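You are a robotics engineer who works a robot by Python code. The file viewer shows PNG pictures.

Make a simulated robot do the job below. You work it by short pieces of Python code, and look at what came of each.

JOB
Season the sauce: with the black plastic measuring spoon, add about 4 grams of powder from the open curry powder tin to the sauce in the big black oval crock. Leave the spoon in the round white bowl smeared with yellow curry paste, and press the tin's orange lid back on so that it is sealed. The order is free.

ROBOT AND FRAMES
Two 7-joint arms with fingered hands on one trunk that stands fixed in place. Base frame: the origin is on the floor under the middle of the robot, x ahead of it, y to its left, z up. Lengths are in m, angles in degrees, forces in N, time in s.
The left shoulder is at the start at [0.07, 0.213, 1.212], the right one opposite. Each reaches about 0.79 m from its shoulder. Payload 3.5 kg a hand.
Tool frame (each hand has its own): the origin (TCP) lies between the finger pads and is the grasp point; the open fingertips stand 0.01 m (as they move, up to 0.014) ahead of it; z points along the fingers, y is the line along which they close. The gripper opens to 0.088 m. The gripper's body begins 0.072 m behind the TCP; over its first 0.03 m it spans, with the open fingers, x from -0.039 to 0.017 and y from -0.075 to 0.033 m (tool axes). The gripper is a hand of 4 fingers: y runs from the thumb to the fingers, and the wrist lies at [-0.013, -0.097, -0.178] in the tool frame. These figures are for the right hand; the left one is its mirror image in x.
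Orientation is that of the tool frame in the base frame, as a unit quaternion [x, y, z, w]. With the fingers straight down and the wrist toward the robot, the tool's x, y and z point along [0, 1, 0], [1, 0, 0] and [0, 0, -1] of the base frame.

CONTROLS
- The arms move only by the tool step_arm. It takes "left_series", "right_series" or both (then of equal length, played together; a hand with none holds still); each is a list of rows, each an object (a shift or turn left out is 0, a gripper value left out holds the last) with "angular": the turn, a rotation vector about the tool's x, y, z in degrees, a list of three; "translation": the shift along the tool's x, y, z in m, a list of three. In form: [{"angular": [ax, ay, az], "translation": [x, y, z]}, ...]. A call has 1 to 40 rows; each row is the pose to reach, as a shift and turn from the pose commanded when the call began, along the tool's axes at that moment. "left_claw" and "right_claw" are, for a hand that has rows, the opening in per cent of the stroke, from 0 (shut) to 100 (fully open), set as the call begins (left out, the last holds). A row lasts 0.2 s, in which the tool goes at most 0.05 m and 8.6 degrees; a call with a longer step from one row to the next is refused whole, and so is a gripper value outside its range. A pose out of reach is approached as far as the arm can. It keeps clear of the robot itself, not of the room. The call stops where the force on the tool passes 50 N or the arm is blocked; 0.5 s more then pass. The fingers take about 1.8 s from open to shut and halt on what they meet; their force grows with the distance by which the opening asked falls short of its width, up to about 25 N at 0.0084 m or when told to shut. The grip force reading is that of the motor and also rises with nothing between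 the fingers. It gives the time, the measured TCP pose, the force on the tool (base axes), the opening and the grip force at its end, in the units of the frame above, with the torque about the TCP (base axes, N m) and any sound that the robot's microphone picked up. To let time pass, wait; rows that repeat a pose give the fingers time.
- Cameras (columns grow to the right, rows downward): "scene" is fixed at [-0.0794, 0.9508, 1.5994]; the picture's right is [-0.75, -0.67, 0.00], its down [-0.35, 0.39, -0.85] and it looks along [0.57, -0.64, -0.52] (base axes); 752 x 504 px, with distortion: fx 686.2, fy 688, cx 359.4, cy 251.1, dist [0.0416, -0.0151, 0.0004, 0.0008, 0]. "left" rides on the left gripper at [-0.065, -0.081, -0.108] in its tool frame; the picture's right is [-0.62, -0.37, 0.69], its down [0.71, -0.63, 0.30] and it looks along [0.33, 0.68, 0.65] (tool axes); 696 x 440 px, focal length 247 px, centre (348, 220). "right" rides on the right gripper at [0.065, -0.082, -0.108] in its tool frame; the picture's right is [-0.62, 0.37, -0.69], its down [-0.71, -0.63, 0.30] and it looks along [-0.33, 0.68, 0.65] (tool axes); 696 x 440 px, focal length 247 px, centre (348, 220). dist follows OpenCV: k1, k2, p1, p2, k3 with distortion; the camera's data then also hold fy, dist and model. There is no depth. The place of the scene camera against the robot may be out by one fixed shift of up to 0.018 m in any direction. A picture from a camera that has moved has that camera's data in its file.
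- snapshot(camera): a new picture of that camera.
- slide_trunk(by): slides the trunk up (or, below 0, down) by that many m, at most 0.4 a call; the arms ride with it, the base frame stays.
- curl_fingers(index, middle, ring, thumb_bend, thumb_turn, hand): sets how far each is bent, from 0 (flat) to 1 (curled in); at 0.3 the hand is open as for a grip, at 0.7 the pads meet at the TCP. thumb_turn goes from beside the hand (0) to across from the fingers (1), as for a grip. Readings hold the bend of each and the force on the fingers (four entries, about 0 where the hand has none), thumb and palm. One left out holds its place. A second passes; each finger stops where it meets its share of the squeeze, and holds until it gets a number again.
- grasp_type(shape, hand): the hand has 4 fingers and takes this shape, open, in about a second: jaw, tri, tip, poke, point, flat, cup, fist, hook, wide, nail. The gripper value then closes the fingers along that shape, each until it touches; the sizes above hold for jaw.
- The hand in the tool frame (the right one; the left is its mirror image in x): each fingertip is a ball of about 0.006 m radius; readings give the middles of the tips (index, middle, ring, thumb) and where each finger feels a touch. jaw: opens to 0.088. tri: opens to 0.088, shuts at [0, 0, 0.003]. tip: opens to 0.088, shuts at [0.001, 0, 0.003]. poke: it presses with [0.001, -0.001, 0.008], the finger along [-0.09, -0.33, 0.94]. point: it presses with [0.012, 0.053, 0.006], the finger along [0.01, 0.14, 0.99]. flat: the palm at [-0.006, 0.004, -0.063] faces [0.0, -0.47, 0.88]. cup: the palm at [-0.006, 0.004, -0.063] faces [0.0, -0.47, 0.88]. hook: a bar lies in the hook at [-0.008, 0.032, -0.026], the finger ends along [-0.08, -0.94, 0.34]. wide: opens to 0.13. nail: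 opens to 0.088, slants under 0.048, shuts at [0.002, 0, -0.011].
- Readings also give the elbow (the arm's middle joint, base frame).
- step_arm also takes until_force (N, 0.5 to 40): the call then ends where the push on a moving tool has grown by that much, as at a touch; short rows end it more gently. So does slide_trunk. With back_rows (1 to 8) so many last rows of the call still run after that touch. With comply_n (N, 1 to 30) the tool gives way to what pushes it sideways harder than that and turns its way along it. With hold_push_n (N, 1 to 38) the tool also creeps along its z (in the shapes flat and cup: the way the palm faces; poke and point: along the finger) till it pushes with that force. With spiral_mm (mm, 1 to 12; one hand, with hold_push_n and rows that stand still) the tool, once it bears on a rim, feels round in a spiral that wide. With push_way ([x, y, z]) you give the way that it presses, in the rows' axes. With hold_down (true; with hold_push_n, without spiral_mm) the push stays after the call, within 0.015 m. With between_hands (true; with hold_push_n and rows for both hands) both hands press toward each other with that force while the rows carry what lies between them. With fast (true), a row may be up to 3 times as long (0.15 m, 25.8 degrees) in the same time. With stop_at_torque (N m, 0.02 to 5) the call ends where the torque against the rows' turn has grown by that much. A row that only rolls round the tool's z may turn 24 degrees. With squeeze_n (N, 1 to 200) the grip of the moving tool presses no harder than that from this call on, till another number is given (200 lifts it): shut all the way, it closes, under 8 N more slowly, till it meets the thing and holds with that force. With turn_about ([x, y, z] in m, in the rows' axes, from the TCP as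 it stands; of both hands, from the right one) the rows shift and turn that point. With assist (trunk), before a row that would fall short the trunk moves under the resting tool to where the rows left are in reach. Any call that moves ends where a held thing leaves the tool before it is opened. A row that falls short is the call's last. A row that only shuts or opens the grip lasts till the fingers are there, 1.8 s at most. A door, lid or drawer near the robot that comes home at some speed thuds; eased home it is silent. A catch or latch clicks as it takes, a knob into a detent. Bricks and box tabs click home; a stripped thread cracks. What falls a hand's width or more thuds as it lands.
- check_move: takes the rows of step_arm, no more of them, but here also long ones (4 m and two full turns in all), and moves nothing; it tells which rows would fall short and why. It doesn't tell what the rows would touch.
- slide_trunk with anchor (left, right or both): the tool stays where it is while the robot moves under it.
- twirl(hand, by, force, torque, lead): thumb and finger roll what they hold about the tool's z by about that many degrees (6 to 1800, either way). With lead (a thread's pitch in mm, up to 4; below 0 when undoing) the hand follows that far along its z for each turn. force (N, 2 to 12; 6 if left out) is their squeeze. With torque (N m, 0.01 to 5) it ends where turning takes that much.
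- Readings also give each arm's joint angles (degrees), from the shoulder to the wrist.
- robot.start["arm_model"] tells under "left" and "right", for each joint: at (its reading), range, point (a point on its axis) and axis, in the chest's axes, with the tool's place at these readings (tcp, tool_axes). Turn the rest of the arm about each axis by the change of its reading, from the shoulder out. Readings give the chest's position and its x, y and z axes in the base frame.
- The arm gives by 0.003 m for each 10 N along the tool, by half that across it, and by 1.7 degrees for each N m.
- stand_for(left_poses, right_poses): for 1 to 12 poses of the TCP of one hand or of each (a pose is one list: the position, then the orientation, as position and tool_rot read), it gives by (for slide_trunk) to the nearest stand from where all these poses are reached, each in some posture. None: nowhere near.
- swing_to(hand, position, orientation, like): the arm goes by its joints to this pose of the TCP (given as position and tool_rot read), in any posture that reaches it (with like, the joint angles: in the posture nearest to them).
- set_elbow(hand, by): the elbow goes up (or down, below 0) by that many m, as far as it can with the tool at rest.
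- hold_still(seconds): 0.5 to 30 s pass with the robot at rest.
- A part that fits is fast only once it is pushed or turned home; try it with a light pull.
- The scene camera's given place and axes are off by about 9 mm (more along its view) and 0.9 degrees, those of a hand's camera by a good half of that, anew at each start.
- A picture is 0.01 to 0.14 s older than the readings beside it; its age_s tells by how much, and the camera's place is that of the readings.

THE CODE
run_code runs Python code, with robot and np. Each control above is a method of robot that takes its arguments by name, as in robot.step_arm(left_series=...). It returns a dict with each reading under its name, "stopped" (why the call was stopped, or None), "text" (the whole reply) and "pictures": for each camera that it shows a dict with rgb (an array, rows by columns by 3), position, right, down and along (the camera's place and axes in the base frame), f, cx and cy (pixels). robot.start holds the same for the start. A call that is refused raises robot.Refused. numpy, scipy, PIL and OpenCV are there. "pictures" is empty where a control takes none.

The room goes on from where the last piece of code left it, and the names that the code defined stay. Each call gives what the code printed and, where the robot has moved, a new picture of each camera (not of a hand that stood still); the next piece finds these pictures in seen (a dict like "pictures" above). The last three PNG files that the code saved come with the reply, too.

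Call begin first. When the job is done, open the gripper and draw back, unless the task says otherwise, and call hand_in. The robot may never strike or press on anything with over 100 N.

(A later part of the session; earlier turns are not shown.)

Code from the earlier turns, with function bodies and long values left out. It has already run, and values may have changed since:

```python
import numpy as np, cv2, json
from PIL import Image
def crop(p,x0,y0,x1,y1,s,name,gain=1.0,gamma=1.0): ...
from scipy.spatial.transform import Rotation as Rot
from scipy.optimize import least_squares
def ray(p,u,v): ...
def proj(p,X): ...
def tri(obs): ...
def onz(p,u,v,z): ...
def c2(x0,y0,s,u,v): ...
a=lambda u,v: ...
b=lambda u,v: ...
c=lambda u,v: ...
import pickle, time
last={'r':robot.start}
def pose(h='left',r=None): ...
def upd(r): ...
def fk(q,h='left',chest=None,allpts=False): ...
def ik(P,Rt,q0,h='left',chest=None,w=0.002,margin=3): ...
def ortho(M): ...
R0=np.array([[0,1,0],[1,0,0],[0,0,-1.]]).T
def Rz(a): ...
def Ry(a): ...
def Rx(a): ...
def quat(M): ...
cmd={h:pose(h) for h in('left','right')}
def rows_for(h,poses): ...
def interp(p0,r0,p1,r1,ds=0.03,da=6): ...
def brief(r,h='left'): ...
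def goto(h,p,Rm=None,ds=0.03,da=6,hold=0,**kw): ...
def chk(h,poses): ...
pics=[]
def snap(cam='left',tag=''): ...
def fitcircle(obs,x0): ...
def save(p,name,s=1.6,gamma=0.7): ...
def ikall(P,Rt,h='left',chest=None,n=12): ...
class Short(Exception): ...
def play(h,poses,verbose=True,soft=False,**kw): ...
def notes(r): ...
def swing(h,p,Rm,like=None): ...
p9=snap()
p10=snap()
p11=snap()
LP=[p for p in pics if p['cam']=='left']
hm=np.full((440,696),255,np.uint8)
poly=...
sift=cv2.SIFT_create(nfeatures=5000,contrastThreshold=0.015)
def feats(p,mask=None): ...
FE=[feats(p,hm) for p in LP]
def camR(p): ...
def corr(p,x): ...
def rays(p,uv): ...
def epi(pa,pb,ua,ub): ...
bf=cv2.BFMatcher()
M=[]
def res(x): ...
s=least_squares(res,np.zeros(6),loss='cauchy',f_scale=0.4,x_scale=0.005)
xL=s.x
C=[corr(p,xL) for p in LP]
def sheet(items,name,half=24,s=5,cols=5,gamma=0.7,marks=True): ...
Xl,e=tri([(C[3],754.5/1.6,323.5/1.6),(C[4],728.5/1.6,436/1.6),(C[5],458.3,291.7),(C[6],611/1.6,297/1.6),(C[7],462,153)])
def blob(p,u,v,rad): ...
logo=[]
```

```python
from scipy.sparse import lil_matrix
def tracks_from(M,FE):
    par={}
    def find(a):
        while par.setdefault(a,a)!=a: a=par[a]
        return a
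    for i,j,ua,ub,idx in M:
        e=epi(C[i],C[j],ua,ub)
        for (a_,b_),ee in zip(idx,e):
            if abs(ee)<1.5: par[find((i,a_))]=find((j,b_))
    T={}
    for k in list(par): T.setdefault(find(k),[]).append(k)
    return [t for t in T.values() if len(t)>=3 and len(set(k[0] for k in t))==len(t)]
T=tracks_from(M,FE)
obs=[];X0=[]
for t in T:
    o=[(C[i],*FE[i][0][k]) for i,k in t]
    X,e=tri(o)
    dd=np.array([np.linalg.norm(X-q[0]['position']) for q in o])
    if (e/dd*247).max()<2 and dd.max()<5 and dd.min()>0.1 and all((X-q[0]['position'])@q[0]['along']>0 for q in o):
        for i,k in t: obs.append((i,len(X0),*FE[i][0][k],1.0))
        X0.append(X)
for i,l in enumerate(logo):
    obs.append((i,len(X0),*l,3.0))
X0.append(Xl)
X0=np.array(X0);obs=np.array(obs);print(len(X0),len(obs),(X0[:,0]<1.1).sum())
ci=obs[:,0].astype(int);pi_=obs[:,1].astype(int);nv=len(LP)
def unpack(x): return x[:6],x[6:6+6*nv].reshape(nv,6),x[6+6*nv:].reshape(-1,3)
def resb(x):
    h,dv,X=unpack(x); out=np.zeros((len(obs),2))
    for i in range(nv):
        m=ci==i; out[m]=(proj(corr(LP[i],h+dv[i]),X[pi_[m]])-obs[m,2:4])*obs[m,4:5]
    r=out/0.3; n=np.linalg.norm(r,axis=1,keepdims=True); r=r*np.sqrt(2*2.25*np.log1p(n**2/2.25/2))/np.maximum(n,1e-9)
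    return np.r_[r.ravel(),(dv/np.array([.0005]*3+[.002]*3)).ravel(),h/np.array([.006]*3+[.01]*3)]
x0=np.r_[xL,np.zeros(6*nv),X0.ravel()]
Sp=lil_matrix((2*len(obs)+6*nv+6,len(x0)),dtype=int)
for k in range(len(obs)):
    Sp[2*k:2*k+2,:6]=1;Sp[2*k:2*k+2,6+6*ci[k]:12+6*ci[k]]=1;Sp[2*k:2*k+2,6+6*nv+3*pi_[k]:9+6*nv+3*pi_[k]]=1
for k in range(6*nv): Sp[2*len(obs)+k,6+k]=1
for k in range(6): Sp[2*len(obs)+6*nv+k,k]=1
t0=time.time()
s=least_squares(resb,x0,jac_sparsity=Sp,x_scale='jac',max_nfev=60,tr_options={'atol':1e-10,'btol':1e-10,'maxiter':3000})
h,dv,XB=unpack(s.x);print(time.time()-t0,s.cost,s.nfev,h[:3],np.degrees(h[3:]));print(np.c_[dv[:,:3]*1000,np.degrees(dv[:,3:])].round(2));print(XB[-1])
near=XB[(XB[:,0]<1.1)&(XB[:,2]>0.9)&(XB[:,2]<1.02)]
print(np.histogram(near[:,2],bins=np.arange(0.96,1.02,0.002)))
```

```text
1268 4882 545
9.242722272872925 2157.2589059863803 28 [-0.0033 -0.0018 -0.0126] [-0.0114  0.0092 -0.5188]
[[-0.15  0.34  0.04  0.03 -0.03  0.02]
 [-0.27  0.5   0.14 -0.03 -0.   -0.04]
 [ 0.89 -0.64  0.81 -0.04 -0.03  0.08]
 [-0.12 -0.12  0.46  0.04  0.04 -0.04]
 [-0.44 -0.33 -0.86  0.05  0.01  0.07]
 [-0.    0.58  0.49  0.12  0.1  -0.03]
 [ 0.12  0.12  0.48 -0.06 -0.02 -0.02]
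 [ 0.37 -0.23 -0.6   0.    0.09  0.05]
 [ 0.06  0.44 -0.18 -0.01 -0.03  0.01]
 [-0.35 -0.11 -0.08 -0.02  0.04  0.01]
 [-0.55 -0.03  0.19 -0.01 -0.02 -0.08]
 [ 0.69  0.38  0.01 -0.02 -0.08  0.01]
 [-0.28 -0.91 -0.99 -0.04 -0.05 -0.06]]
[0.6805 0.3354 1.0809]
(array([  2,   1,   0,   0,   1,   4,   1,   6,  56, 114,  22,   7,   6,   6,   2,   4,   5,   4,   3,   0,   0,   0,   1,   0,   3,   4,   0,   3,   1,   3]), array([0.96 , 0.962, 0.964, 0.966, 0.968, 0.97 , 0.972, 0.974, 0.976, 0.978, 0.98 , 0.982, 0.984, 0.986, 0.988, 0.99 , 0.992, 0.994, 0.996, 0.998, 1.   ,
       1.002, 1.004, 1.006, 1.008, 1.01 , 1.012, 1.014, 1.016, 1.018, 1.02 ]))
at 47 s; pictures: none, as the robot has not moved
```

```python
xL=h.copy()
CB=[corr(p,h+d) for p,d in zip(LP,dv)]
p=LP[-1];P_,R_=p['tcp']
tips=np.array(last['r']['left_fingertips'])@R_.T+P_
def draw(p,sets,name,box=None,s=4,gamma=0.7,lines=False):
    x0,y0,x1,y1=box or (0,0,p['rgb'].shape[1],p['rgb'].shape[0])
    Mx=np.array([[s,0,-x0*s],[0,s,-y0*s]],float)
    im=cv2.warpAffine(p['rgb'],Mx,(int((x1-x0)*s),int((y1-y0)*s)),flags=cv2.INTER_CUBIC)
    im=((im/255.)**gamma*255).astype(np.uint8).copy()
    for uv,col in sets:
        for u,v in np.atleast_2d(uv):
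            if abs(u)<5000 and abs(v)<5000: cv2.circle(im,(int(round((u-x0)*s)),int(round((v-y0)*s))),1,col,-1)
    if name: Image.fromarray(im).save(name)
    return im
def ball(p,c,r):
    d=c-p['position'];d/=np.linalg.norm(d);e1=np.cross(d,[0,0,1.]);e1/=np.linalg.norm(e1);e2=np.cross(d,e1)
    a_=np.linspace(0,2*np.pi,30);return proj(p,c+r*(np.outer(np.cos(a_),e1)+np.outer(np.sin(a_),e2)))
pc=corr(p,xL)
draw(p,[(ball(p,t,0.006),(255,0,0)) for t in tips]+[(ball(pc,t,0.006),(0,255,0)) for t in tips],'a.png',(270,170,450,380),5)
print(R_.T@(p['position']-P_),R_.T@(pc['position']-P_))
# test focal length freedom
def resb2(x):
    global LP
    old=LP;LP=[dict(q,f=q['f']*(1+x[-3]),cx=q['cx']+x[-2],cy=q['cy']+x[-1]) for q in old]
    try: return resb(x[:-3])
    finally: LP=old
from scipy.sparse import hstack as sh
s2=least_squares(resb2,np.r_[s.x,0,0,0],jac_sparsity=sh([Sp,np.ones((Sp.shape[0],3),int)]),x_scale='jac',max_nfev=40,tr_options={'atol':1e-10,'btol':1e-10,'maxiter':3000})
print(s2.cost,s2.x[:6],s2.x[-3:])
```

```text
[-0.0642 -0.0815 -0.1063] [-0.0675 -0.0877 -0.1174]
2155.387983995903 [-0.0032 -0.002  -0.0127  0.0003 -0.     -0.009 ] [-0.0004 -0.0062 -0.2308]
at 47 s; pictures: a.png
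```

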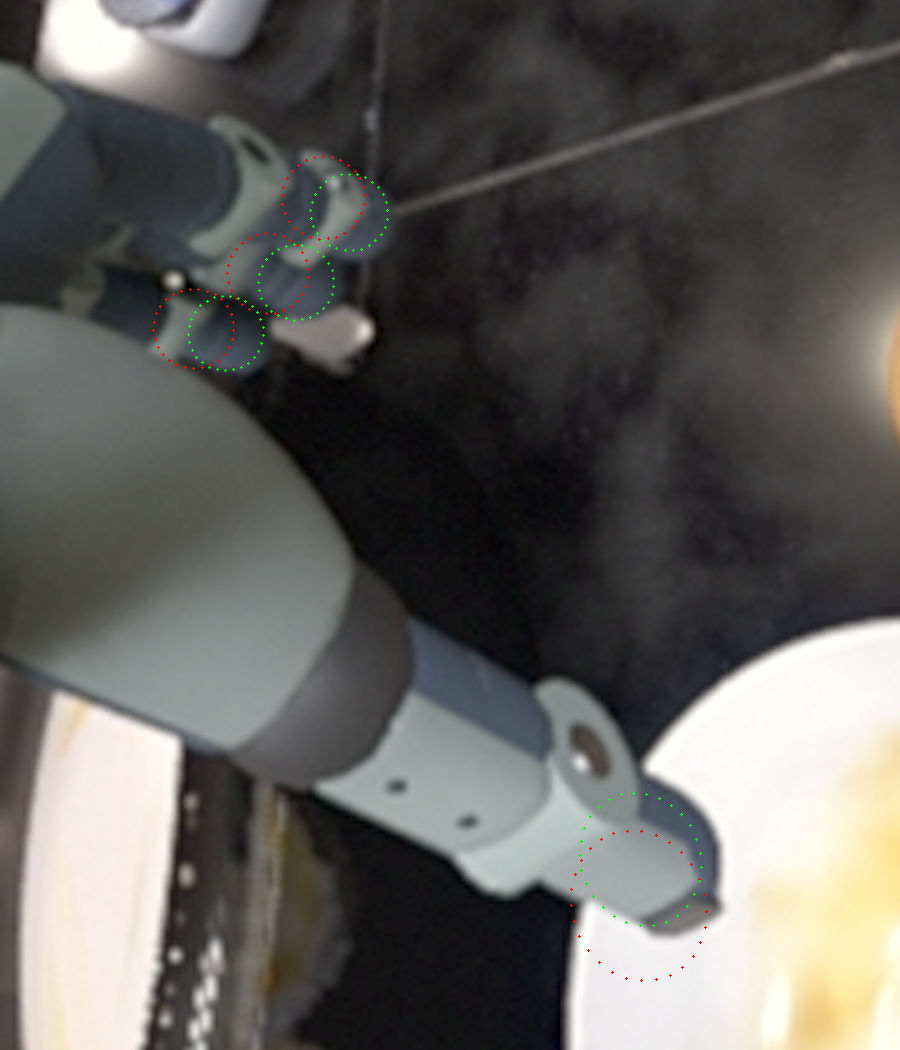

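```python
def rect(p,O,ex,ey,w,h_,res,gamma=0.6,grid=0.01):
    # image centred at O, ex to the right, ey up
    nx,ny=int(w/res),int(h_/res)
    xs=(np.arange(nx)-nx/2)*res; ys=-(np.arange(ny)-ny/2)*res
    X=np.array(O)+xs[None,:,None]*np.array(ex)+ys[:,None,None]*np.array(ey)
    uv=proj(p,X.reshape(-1,3)).reshape(ny,nx,2).astype(np.float32)
    im=cv2.remap(p['rgb'],uv[...,0],uv[...,1],cv2.INTER_CUBIC)
    im=((im/255.)**gamma*255).astype(np.uint8).copy()
    if grid:
        for gx in np.arange(-int(w/2/grid),int(w/2/grid)+1):
            for gy in np.arange(-int(h_/2/grid),int(h_/2/grid)+1):
                cv2.circle(im,(int(round(nx/2+gx*grid/res)),int(round(ny/2-gy*grid/res))),2 if (gx==0 or gy==0) else 1,(255,0,0) if (gx%5==0 and gy%5==0) else (0,255,0),-1)
    return im
Xl=XB[-1]
ang=np.radians(-18.5);sx=np.array([np.cos(ang),np.sin(ang),0]);sy=np.array([-np.sin(ang),np.cos(ang),0])
Image.fromarray(np.vstack([rect(CB[i],Xl+0.03*sx,sx,sy,0.2,0.05,0.00015) for i in (4,5,3,7)])).save('a.png')
Image.fromarray(np.vstack([np.hstack([rect(CB[i],[0.541,0.255,1.055],[1,0,0],[0,1,0],0.11,0.11,0.00025) for i in r_]) for r_ in((1,2,8),(10,11,7))])).save('b.png')
```

```text
at 47 s; pictures: a.png, b.png
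```

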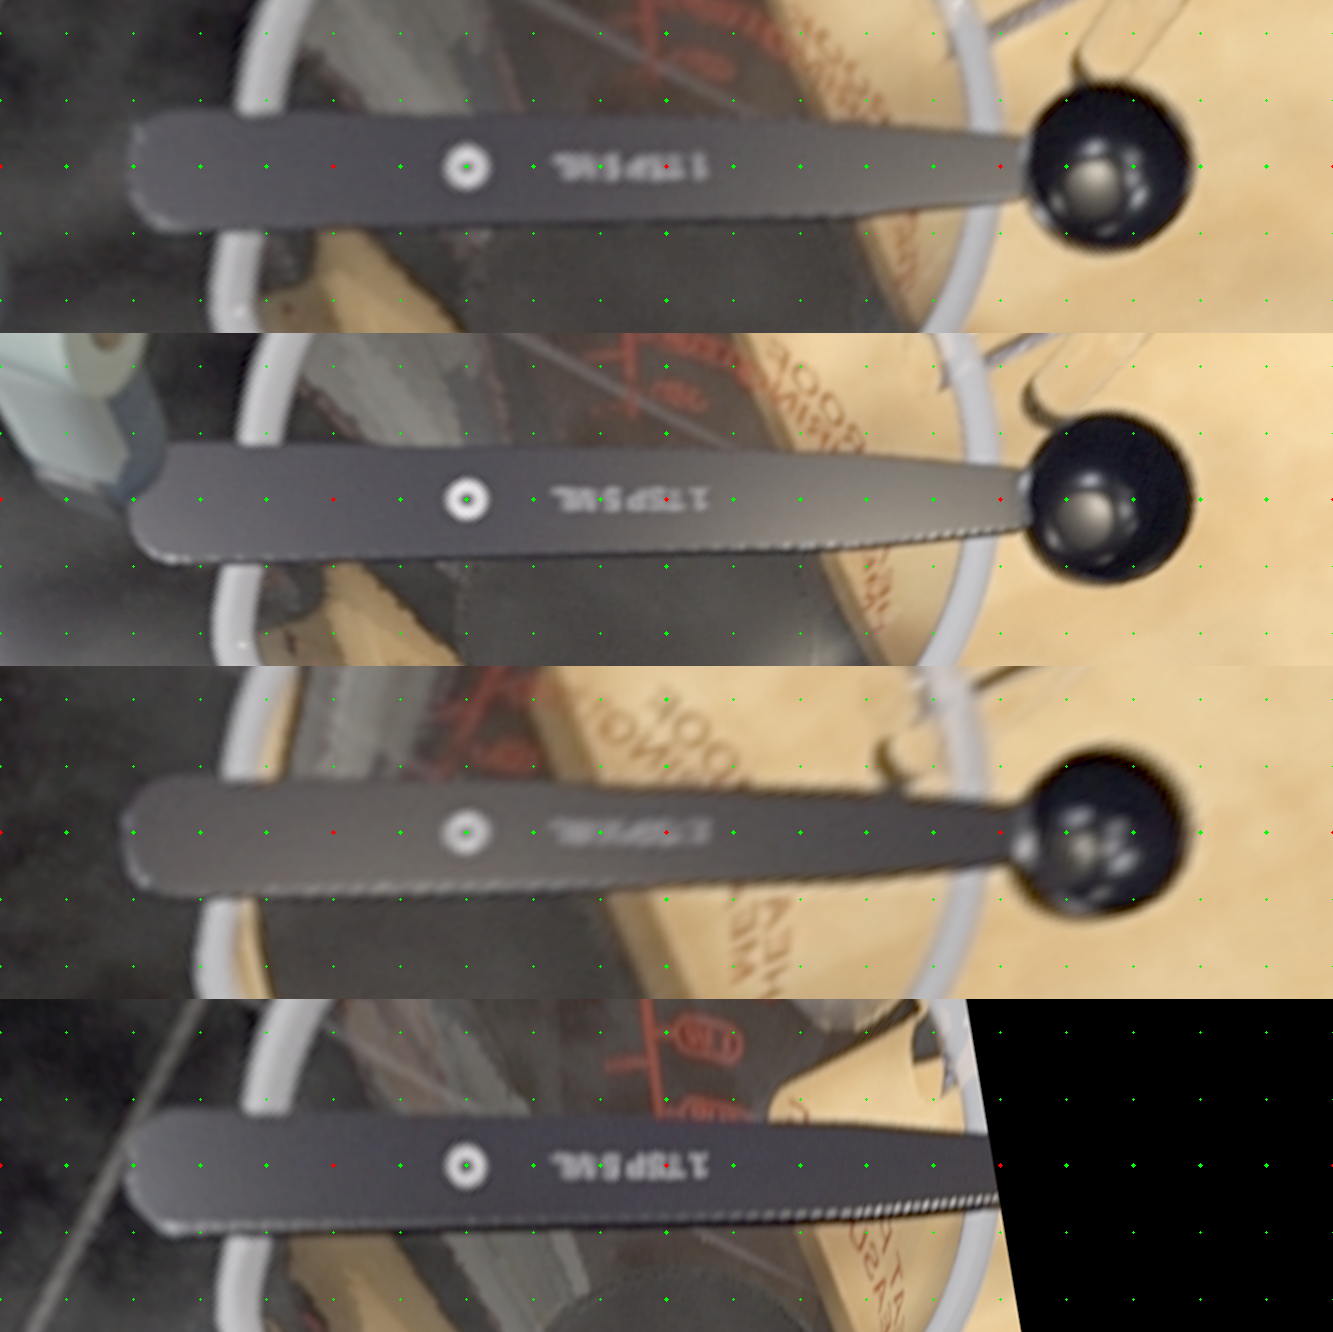

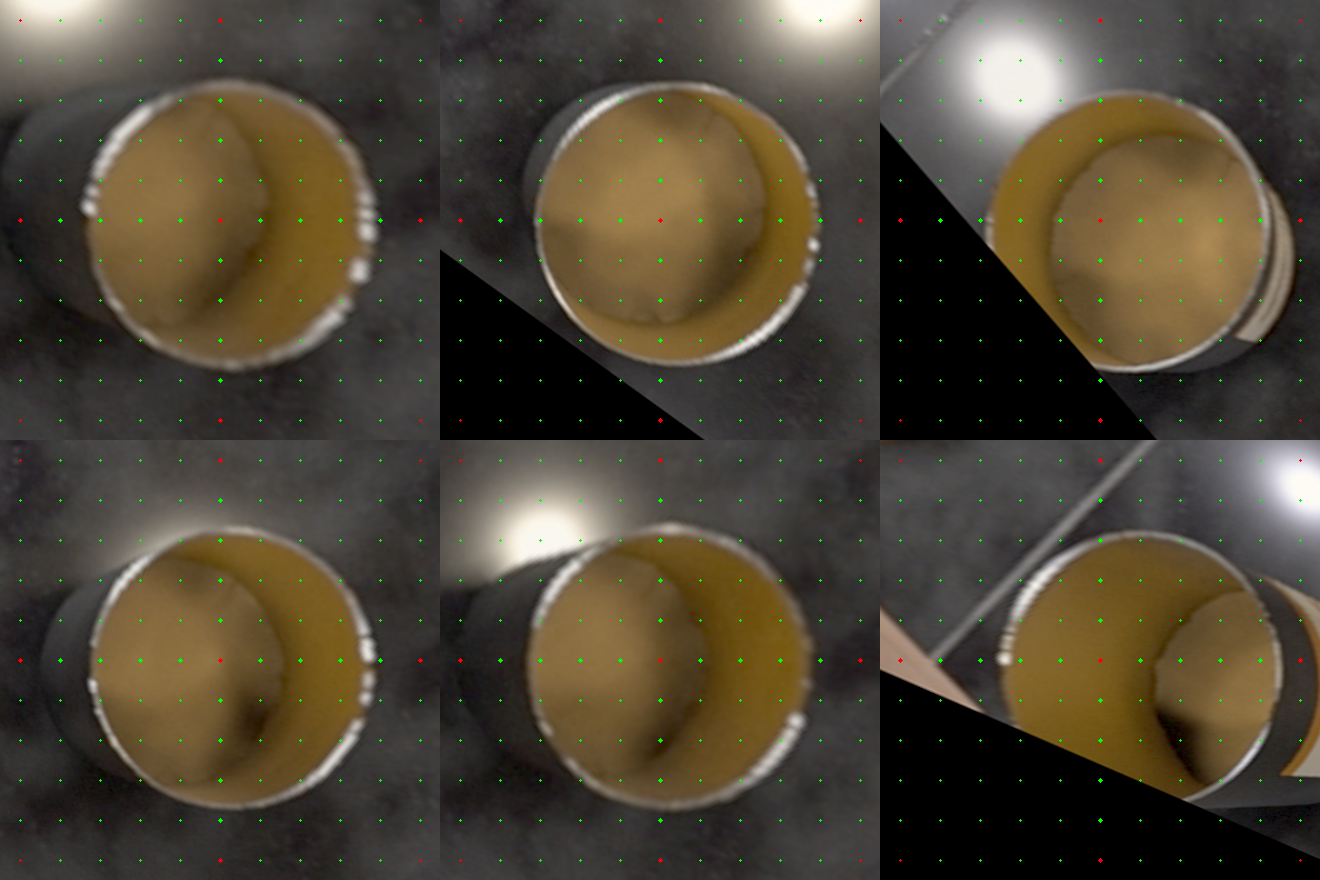

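```python
def rpt(i,O,w,res,u,v):  # rectified pixel -> image obs
    n=int(w/res); X=np.array(O)+np.array([(u-n/2)*res,-(v-n/2)*res,0]); return (CB[i],*proj(CB[i],X)[0])
O=[0.541,0.255,1.055]
def g(i,u,v): return rpt(i,O,0.11,0.00025,u%440,v%440)
rim=[g(1,90,220),g(1,367,222),g(1,228,85),g(1,230,365),g(2,538,220),g(2,815,222),g(2,677,86),g(2,677,362),g(8,990,232),g(8,1267,232),g(8,1128,94),g(8,1128,369),
     g(10,93,668),g(10,369,668),g(10,231,529),g(10,231,805),g(11,532,665),g(11,807,665),g(11,670,527),g(11,670,804),g(7,1004,665),g(7,1278,670),g(7,1141,535)]
x,f=fitcircle(rim,[.545,.254,1.05,.035]);print(x,np.abs(f).max()); TIN=x
pw=[g(1,268,205),g(1,262,245),g(1,250,145),g(1,215,103),g(1,230,295),g(1,180,322),g(2,765,205),g(2,745,140),g(2,705,103),g(2,745,275),g(2,700,312),g(2,650,322),g(2,590,305),
    g(8,1052,240),g(8,1075,180),g(8,1120,145),g(8,1175,134),g(8,1230,152),g(8,1062,295),g(8,1100,340),g(10,283,680),g(10,268,620),g(10,230,575),g(10,180,558),g(10,262,735),g(10,215,775),g(7,1155,680),g(7,1175,630),g(7,1220,597),g(7,1165,735),g(7,1195,775)]
def hitcyl(p,u,v,c,r):
    o,d=ray(p,u,v); a_=d[:2]@d[:2];b_=2*d[:2]@(o[:2]-c);c_=(o[:2]-c)@(o[:2]-c)-r*r
    t=(-b_+np.sqrt(max(0,b_*b_-4*a_*c_)))/2/a_; return o+t*d
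for o in pw:
    X=hitcyl(*o,TIN[:2],TIN[3]-0.0006); print(round(np.degrees(np.arctan2(*(X[:2]-TIN[:2])[::-1]))),round(X[2],4),end=' | ')
Image.fromarray(np.hstack([rect(CB[i],[0.385,0.38,0.99],[1,0,0],[0,1,0],0.11,0.11,0.00025) for i in (1,11,12)])).save('a.png')
Image.fromarray(np.hstack([rect(CB[i],[0.31,0.49,1.03],[1,0,0],[0,1,0],0.22,0.22,0.0005) for i in (0,8,12)])).save('b.png')
```

```text
[0.5463 0.2532 1.0489 0.0354] 0.0005040689041508478
0 1.0038 | -19 1.0041 | 31 1.0031 | 60 1.0074 | -48 1.0045 | -75 1.0044 | 0 1.0033 | 33 1.0026 | 60 1.0014 | -36 1.0058 | -64 1.0051 | -89 1.0026 | -118 0.9975 | 174 1.0008 | 142 1.0018 | 113 1.002 | 85 1.0047 | 54 1.01 | -158 0.9983 | -131 0.9908 | -5 1.0028 | 27 1.0005 | 58 1.0022 | 85 1.0024 | -35 1.0021 | -68 1.004 | 171 1.0026 | 141 1.0033 | 111 1.0033 | -159 1.0008 | -132 0.9997 |
at 47 s; pictures: a.png, b.png
```

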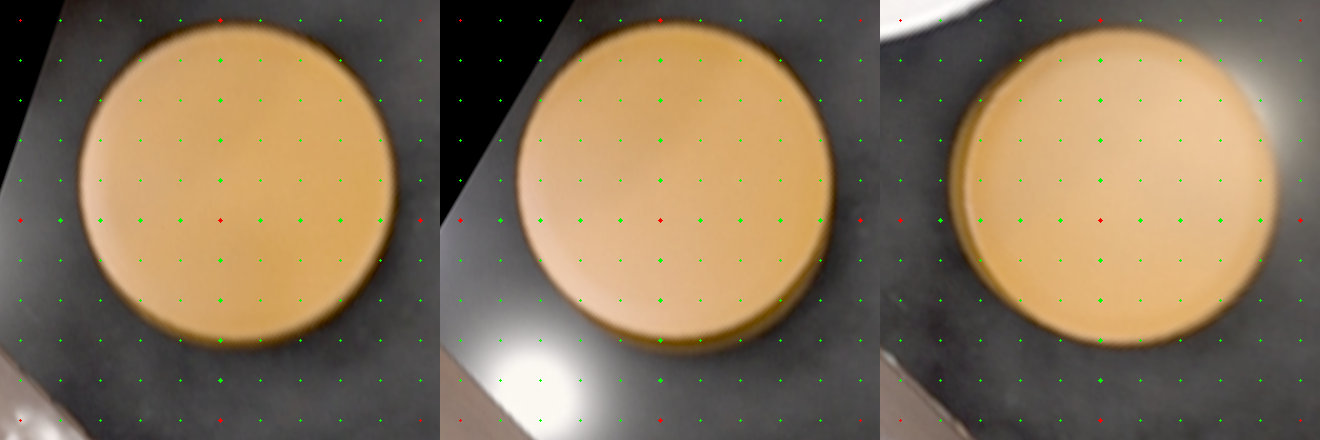

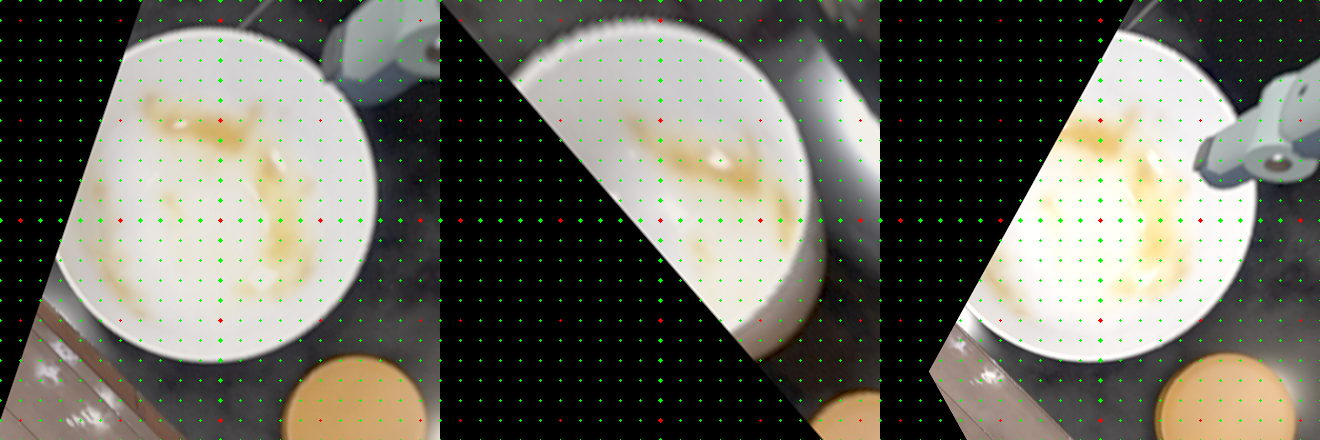

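```python
def snapL(tag=''):
    p=snap('left',tag); return corr(p,xL)
goto('left',[0.37,0.45,1.25],Rz(0)@R0)
goto('left',[0.36,0.62,1.24],Rz(15)@R0,hold=3); k1=snapL()
goto('left',[0.46,0.72,1.26],Rz(25)@R0,hold=3); k2=snapL()
save(k1,'a.png');save(k2,'b.png')
```

```text
NOTE ["left joints allow a turn about the tool's z of: [50.0, -30.0]"]
t=48.4 stop=None p=[0.3718, 0.4487, 1.2492] F=[-0.9, -0.1, -0.2] w=0.0877 g=0.2 q=[163.0, -1.1, -76.5, 104.4, -68.2, -31.7, -15.2] chestz=1.212 {}
   err [ 0.0018 -0.0013 -0.0008] 0.28
  NOTE ["left joints allow a turn about the tool's z of: [30.0, -160.0]"]
t=51.1 stop=None p=[0.3608, 0.6191, 1.2375] F=[-0.5, 0.1, 0.3] w=0.0877 g=0.1 q=[160.7, 25.1, -79.3, 72.7, -63.3, -35.3, -4.2] chestz=1.2125 {}
   err [ 0.0008 -0.0009 -0.0025] 0.28
  NOTE ['left hand out of reach, approached as far as the arm can: row 5 (row 5: the arm is stretched; short by 0.015 m and 1.0 degrees)', "left joints allow a turn about the tool's z of: [0.0, 0.0]"]
  !! off 0.0136 1.2 None
t=52.9 stop=None p=[0.4502, 0.7112, 1.2568] F=[-0.1, 0.4, 0.4] w=0.0878 g=0.0 q=[137.3, 51.0, -19.2, 11.1, -2.8, -75.7, -29.7] chestz=1.2111 {}
Traceback (most recent call last):
  File "code22", line 6, in <module>
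    goto('left',[0.46,0.72,1.26],Rz(25)@R0,hold=3); k2=snapL()
    ~~~~^^^^^^^^^^^^^^^^^^^^^^^^^^^^^^^^^^^^^^^^^^
  File "code4", line 59, in goto
    return play(h,ps,**kw)
  File "code13", line 15, in play
    if not soft: raise Short()
                 ^^^^^^^^^^^^^
Short
at 53 s; pictures: scene, left
```

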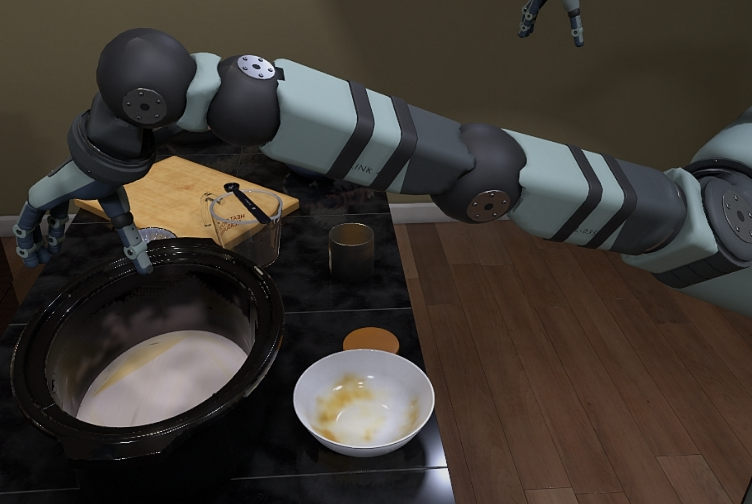

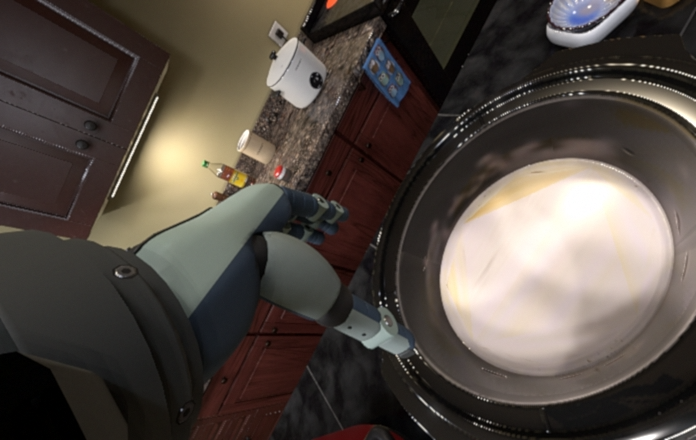

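```python
k2=snapL('sauce_before');scene_before=snap('scene')
goto('left',[0.47,0.55,1.25],Rz(25)@R0,hold=3); k3=snapL()
ims=[]
for z in (1.02,1.14):
    ims.append(np.hstack([rect(k,[0.47,0.65,z],[1,0,0],[0,1,0],0.44,0.44,0.001,grid=0.02) for k in (k1,k2,k3)]))
Image.fromarray(np.vstack(ims)).save('a.png')
print(k1['position'],k2['position'],k3['position'])
```

```text
NOTE ["left joints allow a turn about the tool's z of: [60.0, -120.0]"]
t=55.2 stop=None p=[0.4713, 0.5472, 1.2498] F=[0.1, 0.8, 0.4] w=0.0878 g=0.0 q=[165.1, 17.4, -43.9, 81.8, -14.9, -39.5, -8.8] chestz=1.2119 {}
   err [ 0.0013 -0.0028 -0.0002] 0.11
[0.2942 0.5305 1.3553] [0.3965 0.6124 1.3746] [0.4203 0.4482 1.3684]
at 55 s; pictures: scene, left, a.png
```

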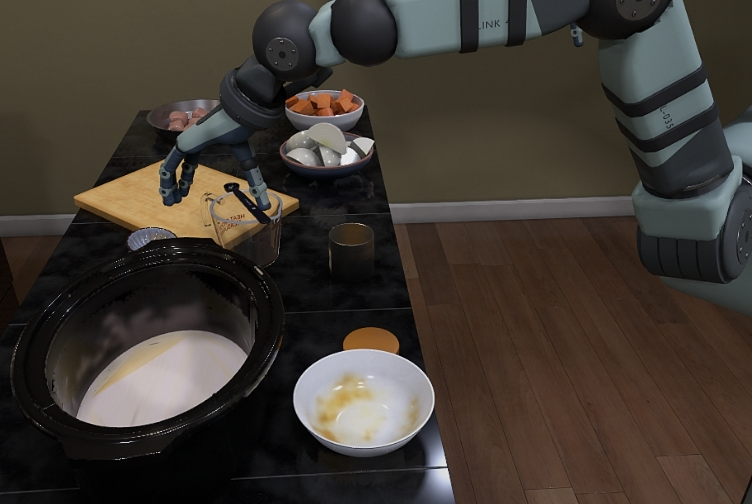

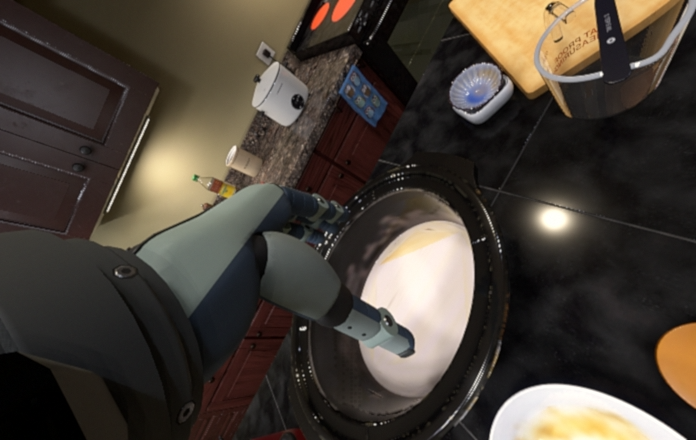

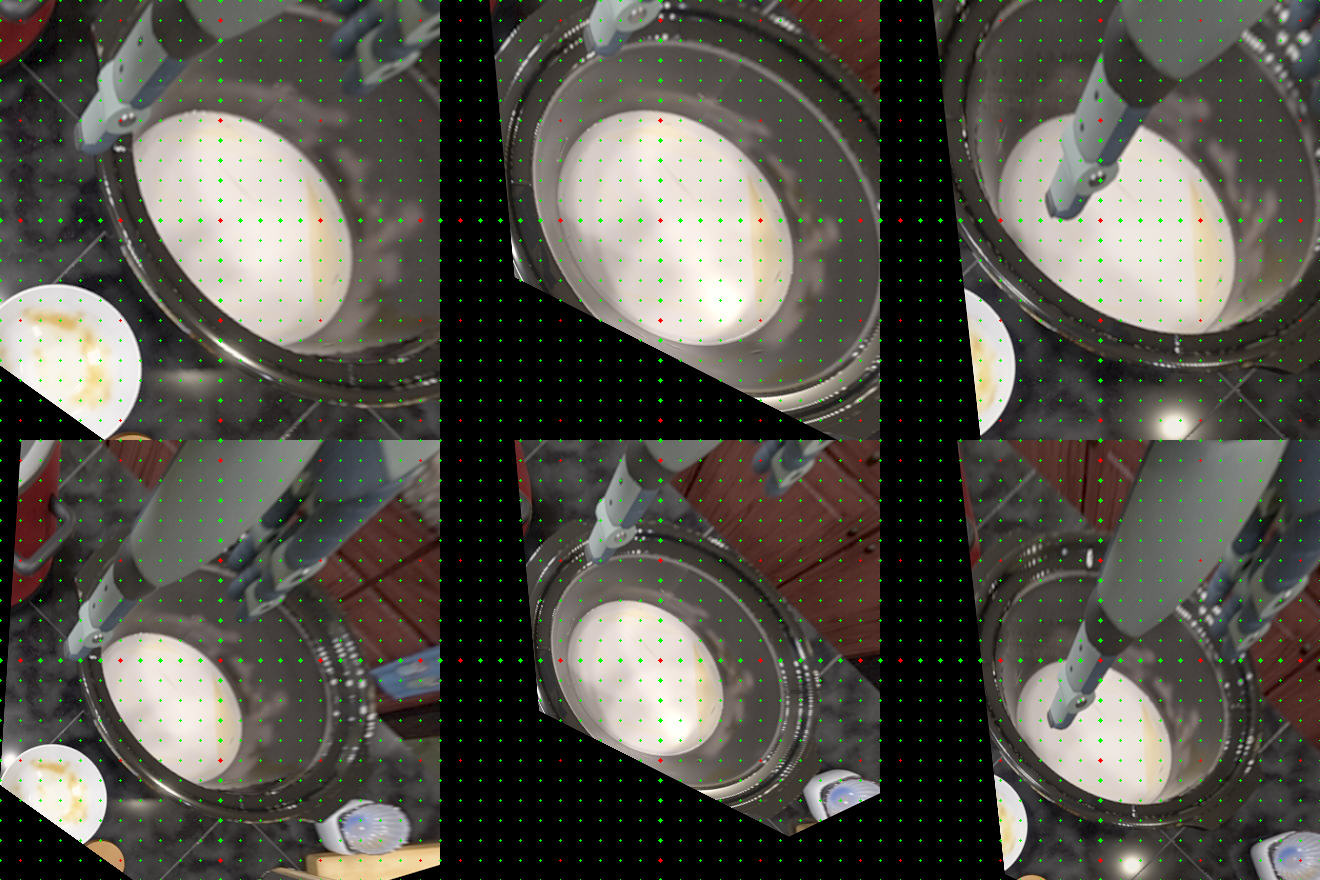

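```python
CROCK=np.array([0.486,0.642]);BOWL=np.array([0.305,0.503]);LID=np.array([0.3895,0.389])
Bt=np.array([-0.10,0,0.001])
def spR(phi,th,rho=0): return Rz(phi+90)@R0@Ry(th)@Rx(rho)
def tcp_for(Bw,Rm): return np.array(Bw)-Rm@Bt
def fmt(q): return np.round(q).astype(int).tolist()
qs=np.array([150,0,-40,90,-20,-30,10.])
for phi in(-50,-70,-90,-110):
    q=qs.copy();print('phi',phi)
    for th,z in((0,1.08),(30,1.02),(50,1.0),(70,1.0)):
        Rm=spR(phi,th);P=tcp_for([TIN[0],TIN[1],z],Rm)
        q,ep,ea=ik(P,Rm,q);pts=fk(q,allpts=True)[2];print('  ',th,fmt(q),round(ep,4),round(ea,1),'elb',pts[3],'wr',pts[5])
print('POUR')
for phi in(-30,-60,-90):
    q=qs.copy();print('phi',phi)
    for th in(0,40,80,110,135):
        Rm=spR(phi,th);P=tcp_for([CROCK[0],CROCK[1]-0.02,1.17],Rm)
        q,ep,ea=ik(P,Rm,q);pts=fk(q,allpts=True)[2];print('  ',th,fmt(q),round(ep,4),round(ea,1),'elb',pts[3],'wr',pts[5])
```

```text
phi -50
   0 [151, -18, -27, 121, -10, -5, 35] 0.0 0.0 elb [0.2285 0.1313 1.449 ] wr [0.3997 0.2772 1.2588]
   30 [143, -20, -7, 106, 28, -26, 22] 0.0 0.0 elb [0.2611 0.1143 1.4161] wr [0.4668 0.1971 1.2311]
   50 [128, -20, 3, 85, 64, -35, -3] 0.0 0.0 elb [0.3055 0.1096 1.3592] wr [0.5136 0.1414 1.2012]
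   70 [120, -20, 6, 71, 81, -30, -26] 0.0196 9.1 elb [0.3239 0.108  1.3231] wr [0.529  0.1189 1.189 ]
phi -70
   0 [149, -7, -32, 114, -20, -2, 10] 0.0 0.0 elb [0.2431 0.1916 1.4515] wr [0.4167 0.3259 1.2588]
   30 [144, -20, -15, 110, 14, -9, 9] 0.0 0.0 elb [0.2573 0.1179 1.4213] wr [0.4524 0.2277 1.2311]
   50 [136, -20, 2, 100, 47, -16, -3] 0.0 0.0 elb [0.2821 0.1101 1.3917] wr [0.4773 0.1594 1.2012]
   70 [122, -20, 13, 81, 81, -13, -24] 0.0007 0.3 elb [0.3178 0.1047 1.3332] wr [0.4989 0.0995 1.1679]
phi -90
   0 [144, 3, -33, 102, -31, -8, -9] 0.0 0.0 elb [0.2599 0.2434 1.4371] wr [0.4494 0.3658 1.2588]
   30 [141, -20, -27, 110, -7, 3, -7] 0.0 0.0 elb [0.2656 0.123  1.4158] wr [0.4494 0.2613 1.2311]
   50 [141, -20, -4, 110, 31, 4, -10] 0.0 0.0 elb [0.2668 0.1126 1.4097] wr [0.4494 0.1886 1.2012]
   70 [132, -20, 13, 103, 66, 5, -17] 0.0 0.0 elb [0.2926 0.1049 1.3753] wr [0.4494 0.1237 1.1669]
phi -110
   0 [138, 11, -31, 85, -42, -18, -21] 0.0 0.0 elb [0.281  0.2836 1.407 ] wr [0.4937 0.3921 1.2588]
   30 [139, -13, -32, 106, -24, 9, -28] 0.0 0.0 elb [0.2786 0.1581 1.4151] wr [0.458  0.294  1.2311]
   50 [142, -20, -14, 115, 8, 21, -26] 0.0 0.0 elb [0.2628 0.1176 1.4161] wr [0.4331 0.2257 1.2012]
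   70 [138, -20, 7, 117, 50, 28, -18] 0.0 0.0 elb [0.2744 0.1076 1.3992] wr [0.4109 0.1647 1.167 ]
POUR
phi -30
   0 [152, 23, -58, 80, -12, -29, 13] 0.0 0.0 elb [0.2056 0.3482 1.4375] wr [0.34   0.5943 1.3488]
   40 [128, 7, -68, 64, -4, -48, 7] 0.0 0.0 elb [0.3039 0.2747 1.3823] wr [0.4623 0.5237 1.3793]
   80 [102, 5, -88, 42, -2, -67, -2] 0.0 0.0 elb [0.3544 0.2651 1.2738] wr [0.5731 0.4598 1.3119]
   110 [88, 13, -106, 18, -2, -80, -10] 0.0 0.0 elb [0.35   0.3073 1.2098] wr [0.6163 0.4348 1.2147]
   135 [78, 17, -121, 11, 0, -81, -19] 0.0026 0.8 elb [0.3408 0.3225 1.1679] wr [0.6111 0.4328 1.1238]
phi -60
   0 [150, 44, -49, 50, -25, -44, -9] 0.0 0.0 elb [0.1835 0.4319 1.3748] wr [0.3457 0.671  1.3488]
   40 [139, 12, -62, 71, -11, -26, -18] 0.0 0.0 elb [0.267  0.2977 1.4158] wr [0.4164 0.5487 1.3793]
   80 [117, -11, -69, 83, 10, -15, -21] 0.0 0.0 elb [0.3363 0.1824 1.3376] wr [0.4803 0.438  1.3119]
   110 [96, -18, -76, 83, 30, -13, -23] 0.0 0.0 elb [0.358  0.1479 1.2337] wr [0.5053 0.3947 1.2146]
   135 [76, -15, -83, 78, 46, -15, -28] 0.0 0.0 elb [0.3525 0.163  1.1391] wr [0.5051 0.3951 1.1232]
phi -90
   0 [123, 57, 3, 11, 0, -72, -57] 0.0178 5.1 elb [0.2204 0.4587 1.2765] wr [0.3712 0.7045 1.3403]
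   40 [127, 42, -113, 5, -69, 5, 25] 0.0107 4.0 elb [0.2244 0.4284 1.3424] wr [0.4014 0.6093 1.3937]
   80 [116, 24, -144, 5, -65, 4, 41] 0.0663 24.7 elb [0.2947 0.3481 1.3484] wr [0.5035 0.4967 1.4013]
   110 [92, 14, -144, 5, -59, -47, 62] 0.0864 35.0 elb [0.3501 0.3003 1.2468] wr [0.5927 0.409  1.2151]
   135 [70, 17, -144, 5, -81, -94, 110] 0.0522 36.9 elb [0.3384 0.3127 1.1393] wr [0.5187 0.4305 1.0219]
at 55 s; pictures: none, as the robot has not moved
```

```python
def hand(r=None,h='left'):
    r=r or last['r']; print({k[len(h)+1:]:r[k] for k in r if k.startswith(h+'_') and any(s_ in k for s_ in('width','grasp','shape','bend','finger','touch'))})
def grip(h,pc,n=1,**kw):
    r=upd(robot.step_arm(**{h+'_series':[{'translation':[0,0,0],'angular':[0,0,0]}]*n,h+'_claw':pc},**kw)); hand(r,h); print(r['stopped'],notes(r)); return r
RG=spR(-18.5,0)
goto('left',[0.62,0.39,1.20],Rz(45)@R0)
goto('left',[Xl[0],Xl[1],1.15],RG,hold=1)
r=upd(robot.grasp_type(shape='tri',hand='left'));hand()
for pc in (45,30,19,10):
    grip('left',pc); 
    if pc==19: t1=snapL()
t2=snapL()
crop(t1,250,150,520,380,4,'a.png',gamma=0.6)
```

```text
NOTE ["left joints allow a turn about the tool's z of: [90.0, -50.0]"]
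t=58.0 stop=None p=[0.6218, 0.3884, 1.1988] F=[0.1, 0.2, -0.1] w=0.0878 g=0.0 q=[142.3, -0.9, -22.8, 71.0, 5.5, -41.0, 26.6] chestz=1.2116 {}
   err [ 0.0018 -0.0016 -0.0012] 0.33
  NOTE ["left joints allow a turn about the tool's z of: [110.0, 0.0]"]
t=59.8 stop=None p=[0.6836, 0.3328, 1.148] F=[-0.3, 0.7, -0.1] w=0.0878 g=0.1 q=[113.2, -6.0, -28.1, 29.6, 19.8, -71.0, 49.1] chestz=1.2116 {}
   err [ 0.0031 -0.0026 -0.002 ] 0.38
{'width': 0.0866, 'grasp_force': 0.0, 'shape': 'tri', 'bend': [0.31, 0.3, 0.93, 0.3, 0.97], 'finger forces': [0.0, 0.0, 0.0, 0.0, 0.1, 0.0], 'fingertips': [[-0.0073, 0.0497, 0.0014], [0.0065, 0.0498, 0.003], [0.0206, -0.0063, -0.0428], [0.0003, -0.0505, 0.0005]]}
{'width': 0.0401, 'grasp_force': 0.0, 'shape': 'tri', 'bend': [0.52, 0.52, 0.95, 0.51, 1.0], 'finger forces': [0.0, 0.0, 0.1, 0.0, 0.0, 0.0], 'fingertips': [[-0.0073, 0.026, 0.0026], [0.0068, 0.0274, 0.0036], [0.0215, -0.0061, -0.0471], [0.0006, -0.0268, 0.0022]]}
None ["left joints allow a turn about the tool's z of: [110.0, 0.0]"]
{'width': 0.0268, 'grasp_force': 0.0, 'shape': 'tri', 'bend': [0.58, 0.58, 0.95, 0.58, 1.0], 'finger forces': [0.0, 0.1, 0.0, 0.1, 0.0, 0.1], 'fingertips': [[-0.0059, 0.0197, 0.0023], [0.0072, 0.0197, 0.0043], [0.0205, -0.0059, -0.0465], [-0.0001, -0.0193, 0.0027]]}
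None ["left joints allow a turn about the tool's z of: [110.0, 0.0]"]
{'width': 0.0161, 'grasp_force': 0.1, 'shape': 'tri', 'bend': [0.63, 0.64, 0.95, 0.63, 1.0], 'finger forces': [0.1, 0.1, 0.1, 0.0, 0.0, 0.0], 'fingertips': [[-0.0069, 0.0136, 0.0035], [0.0071, 0.0136, 0.0038], [0.0205, -0.0059, -0.0465], [0.0, -0.0127, 0.0024]]}
None ["left joints allow a turn about the tool's z of: [110.0, 0.0]"]
{'width': 0.0117, 'grasp_force': 9.8, 'shape': 'tri', 'bend': [0.68, 0.68, 0.96, 0.65, 1.0], 'finger forces': [0.0, 0.1, 0.0, 0.0, 0.0, 0.0], 'fingertips': [[-0.0072, 0.0093, 0.0027], [0.0075, 0.0093, 0.0019], [0.0214, -0.0064, -0.0475], [0.0007, -0.0075, 0.0013]]}
None ["left joints allow a turn about the tool's z of: [110.0, 0.0]"]
at 66 s; pictures: scene, left, a.png
```

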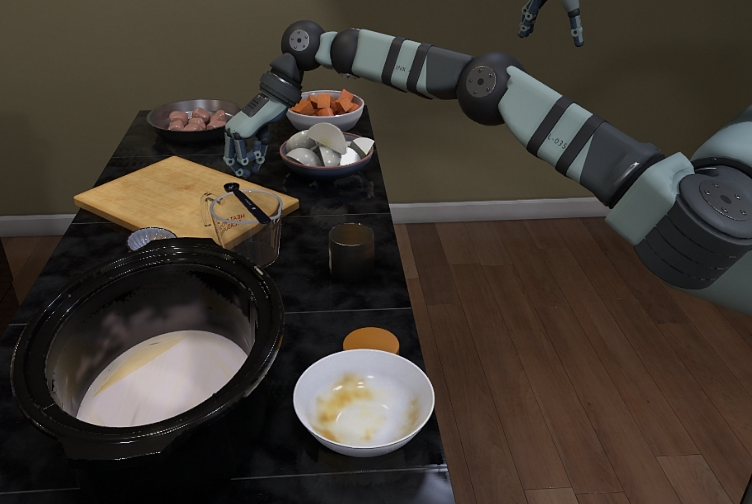

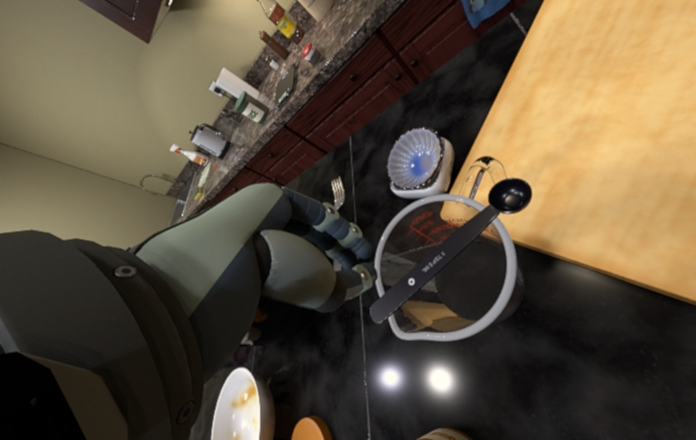

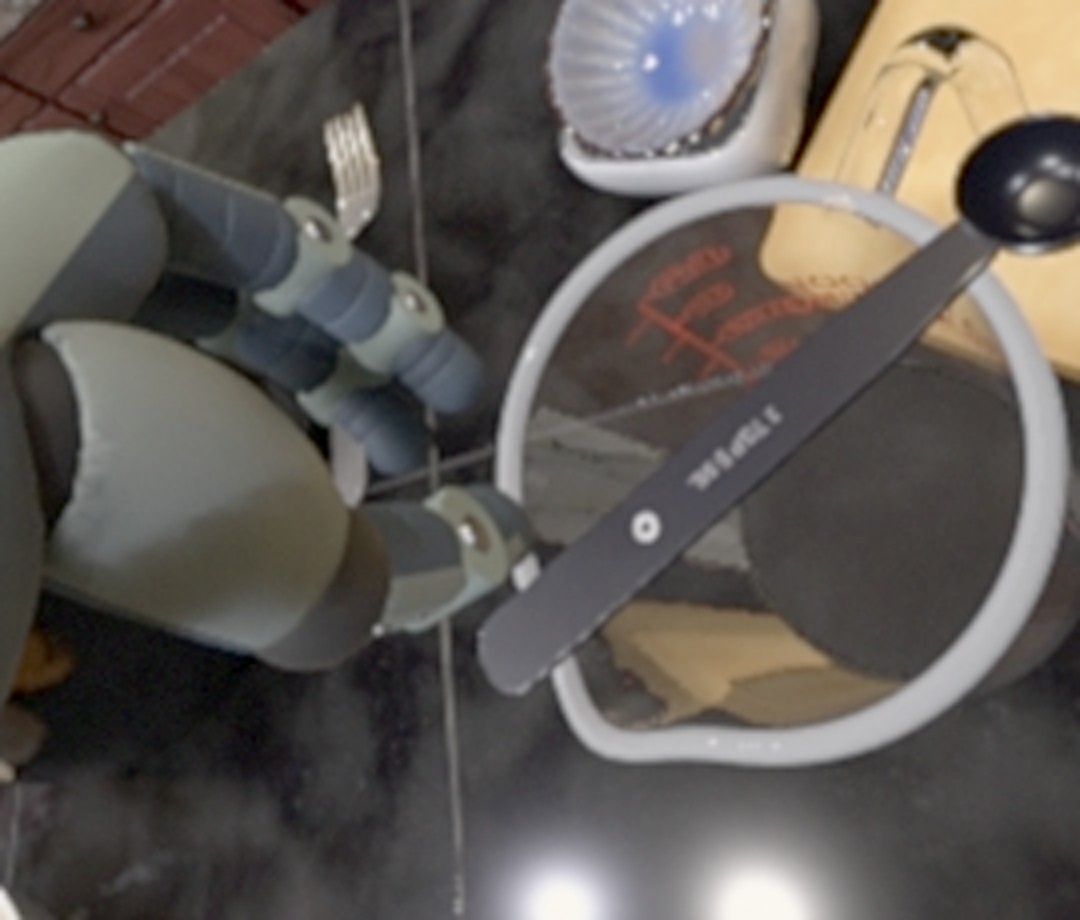

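```python
def fine(h,p,Rm,tol=0.0006,n=3,**kw):
    p=np.array(p,float)
    for i in range(n):
        pm,rm=pose(h); cmd[h]=(pm,rm)
        if np.linalg.norm(pm-p)<tol and np.degrees(Rot.from_matrix(rm.T@Rm).magnitude())<0.3: break
        goto(h,p,Rm,hold=1,verbose=False,**kw)
    pm,rm=pose(h); print('fine err',pm-p,np.degrees(Rot.from_matrix(Rm.T@rm).as_rotvec()).round(2),last['r'][h+'_joint angles'])
grip('left',33)
Gp=Xl-0.006*sx
fine('left',[Gp[0],Gp[1],1.103],RG)
t1=snapL()
u,v=blob(t1,*proj(t1,Xl)[0],8); print('logo seen at',onz(t1,u,v,Xl[2])-Xl)
Image.fromarray(rect(t1,Xl+0.03*sx,sx,sy,0.2,0.08,0.00015)).save('a.png'); hand()
```

```text
{'width': 0.0291, 'grasp_force': 0.0, 'shape': 'tri', 'bend': [0.57, 0.57, 0.95, 0.58, 1.0], 'finger forces': [0.1, 0.1, 0.0, 0.0, 0.0, 0.0], 'fingertips': [[-0.0066, 0.0201, 0.003], [0.0071, 0.0195, 0.0035], [0.021, -0.0062, -0.0461], [0.0003, -0.0212, 0.0023]]}
None ["left joints allow a turn about the tool's z of: [110.0, 0.0]"]
  NOTE ["left joints allow a turn about the tool's z of: [110.0, -10.0]"]
  NOTE ["left joints allow a turn about the tool's z of: [110.0, -10.0]"]
  NOTE ["left joints allow a turn about the tool's z of: [110.0, -10.0]"]
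fine err [-0.0001 -0.0013 -0.0004] [ 0.11 -0.02 -0.08] [115.5, -7.1, -21.8, 42.7, 23.9, -59.4, 48.7]
logo seen at [-0.0018  0.      0.    ]
{'width': 0.0304, 'grasp_force': 0.0, 'shape': 'tri', 'bend': [0.57, 0.57, 0.95, 0.55, 1.0], 'finger forces': [0.1, 0.0, 0.0, 0.0, 0.0, 0.0], 'fingertips': [[-0.0063, 0.021, 0.0027], [0.0071, 0.0195, 0.0035], [0.021, -0.0062, -0.0461], [0.0003, -0.0212, 0.0023]]}
at 69 s; pictures: scene, left, a.png
```

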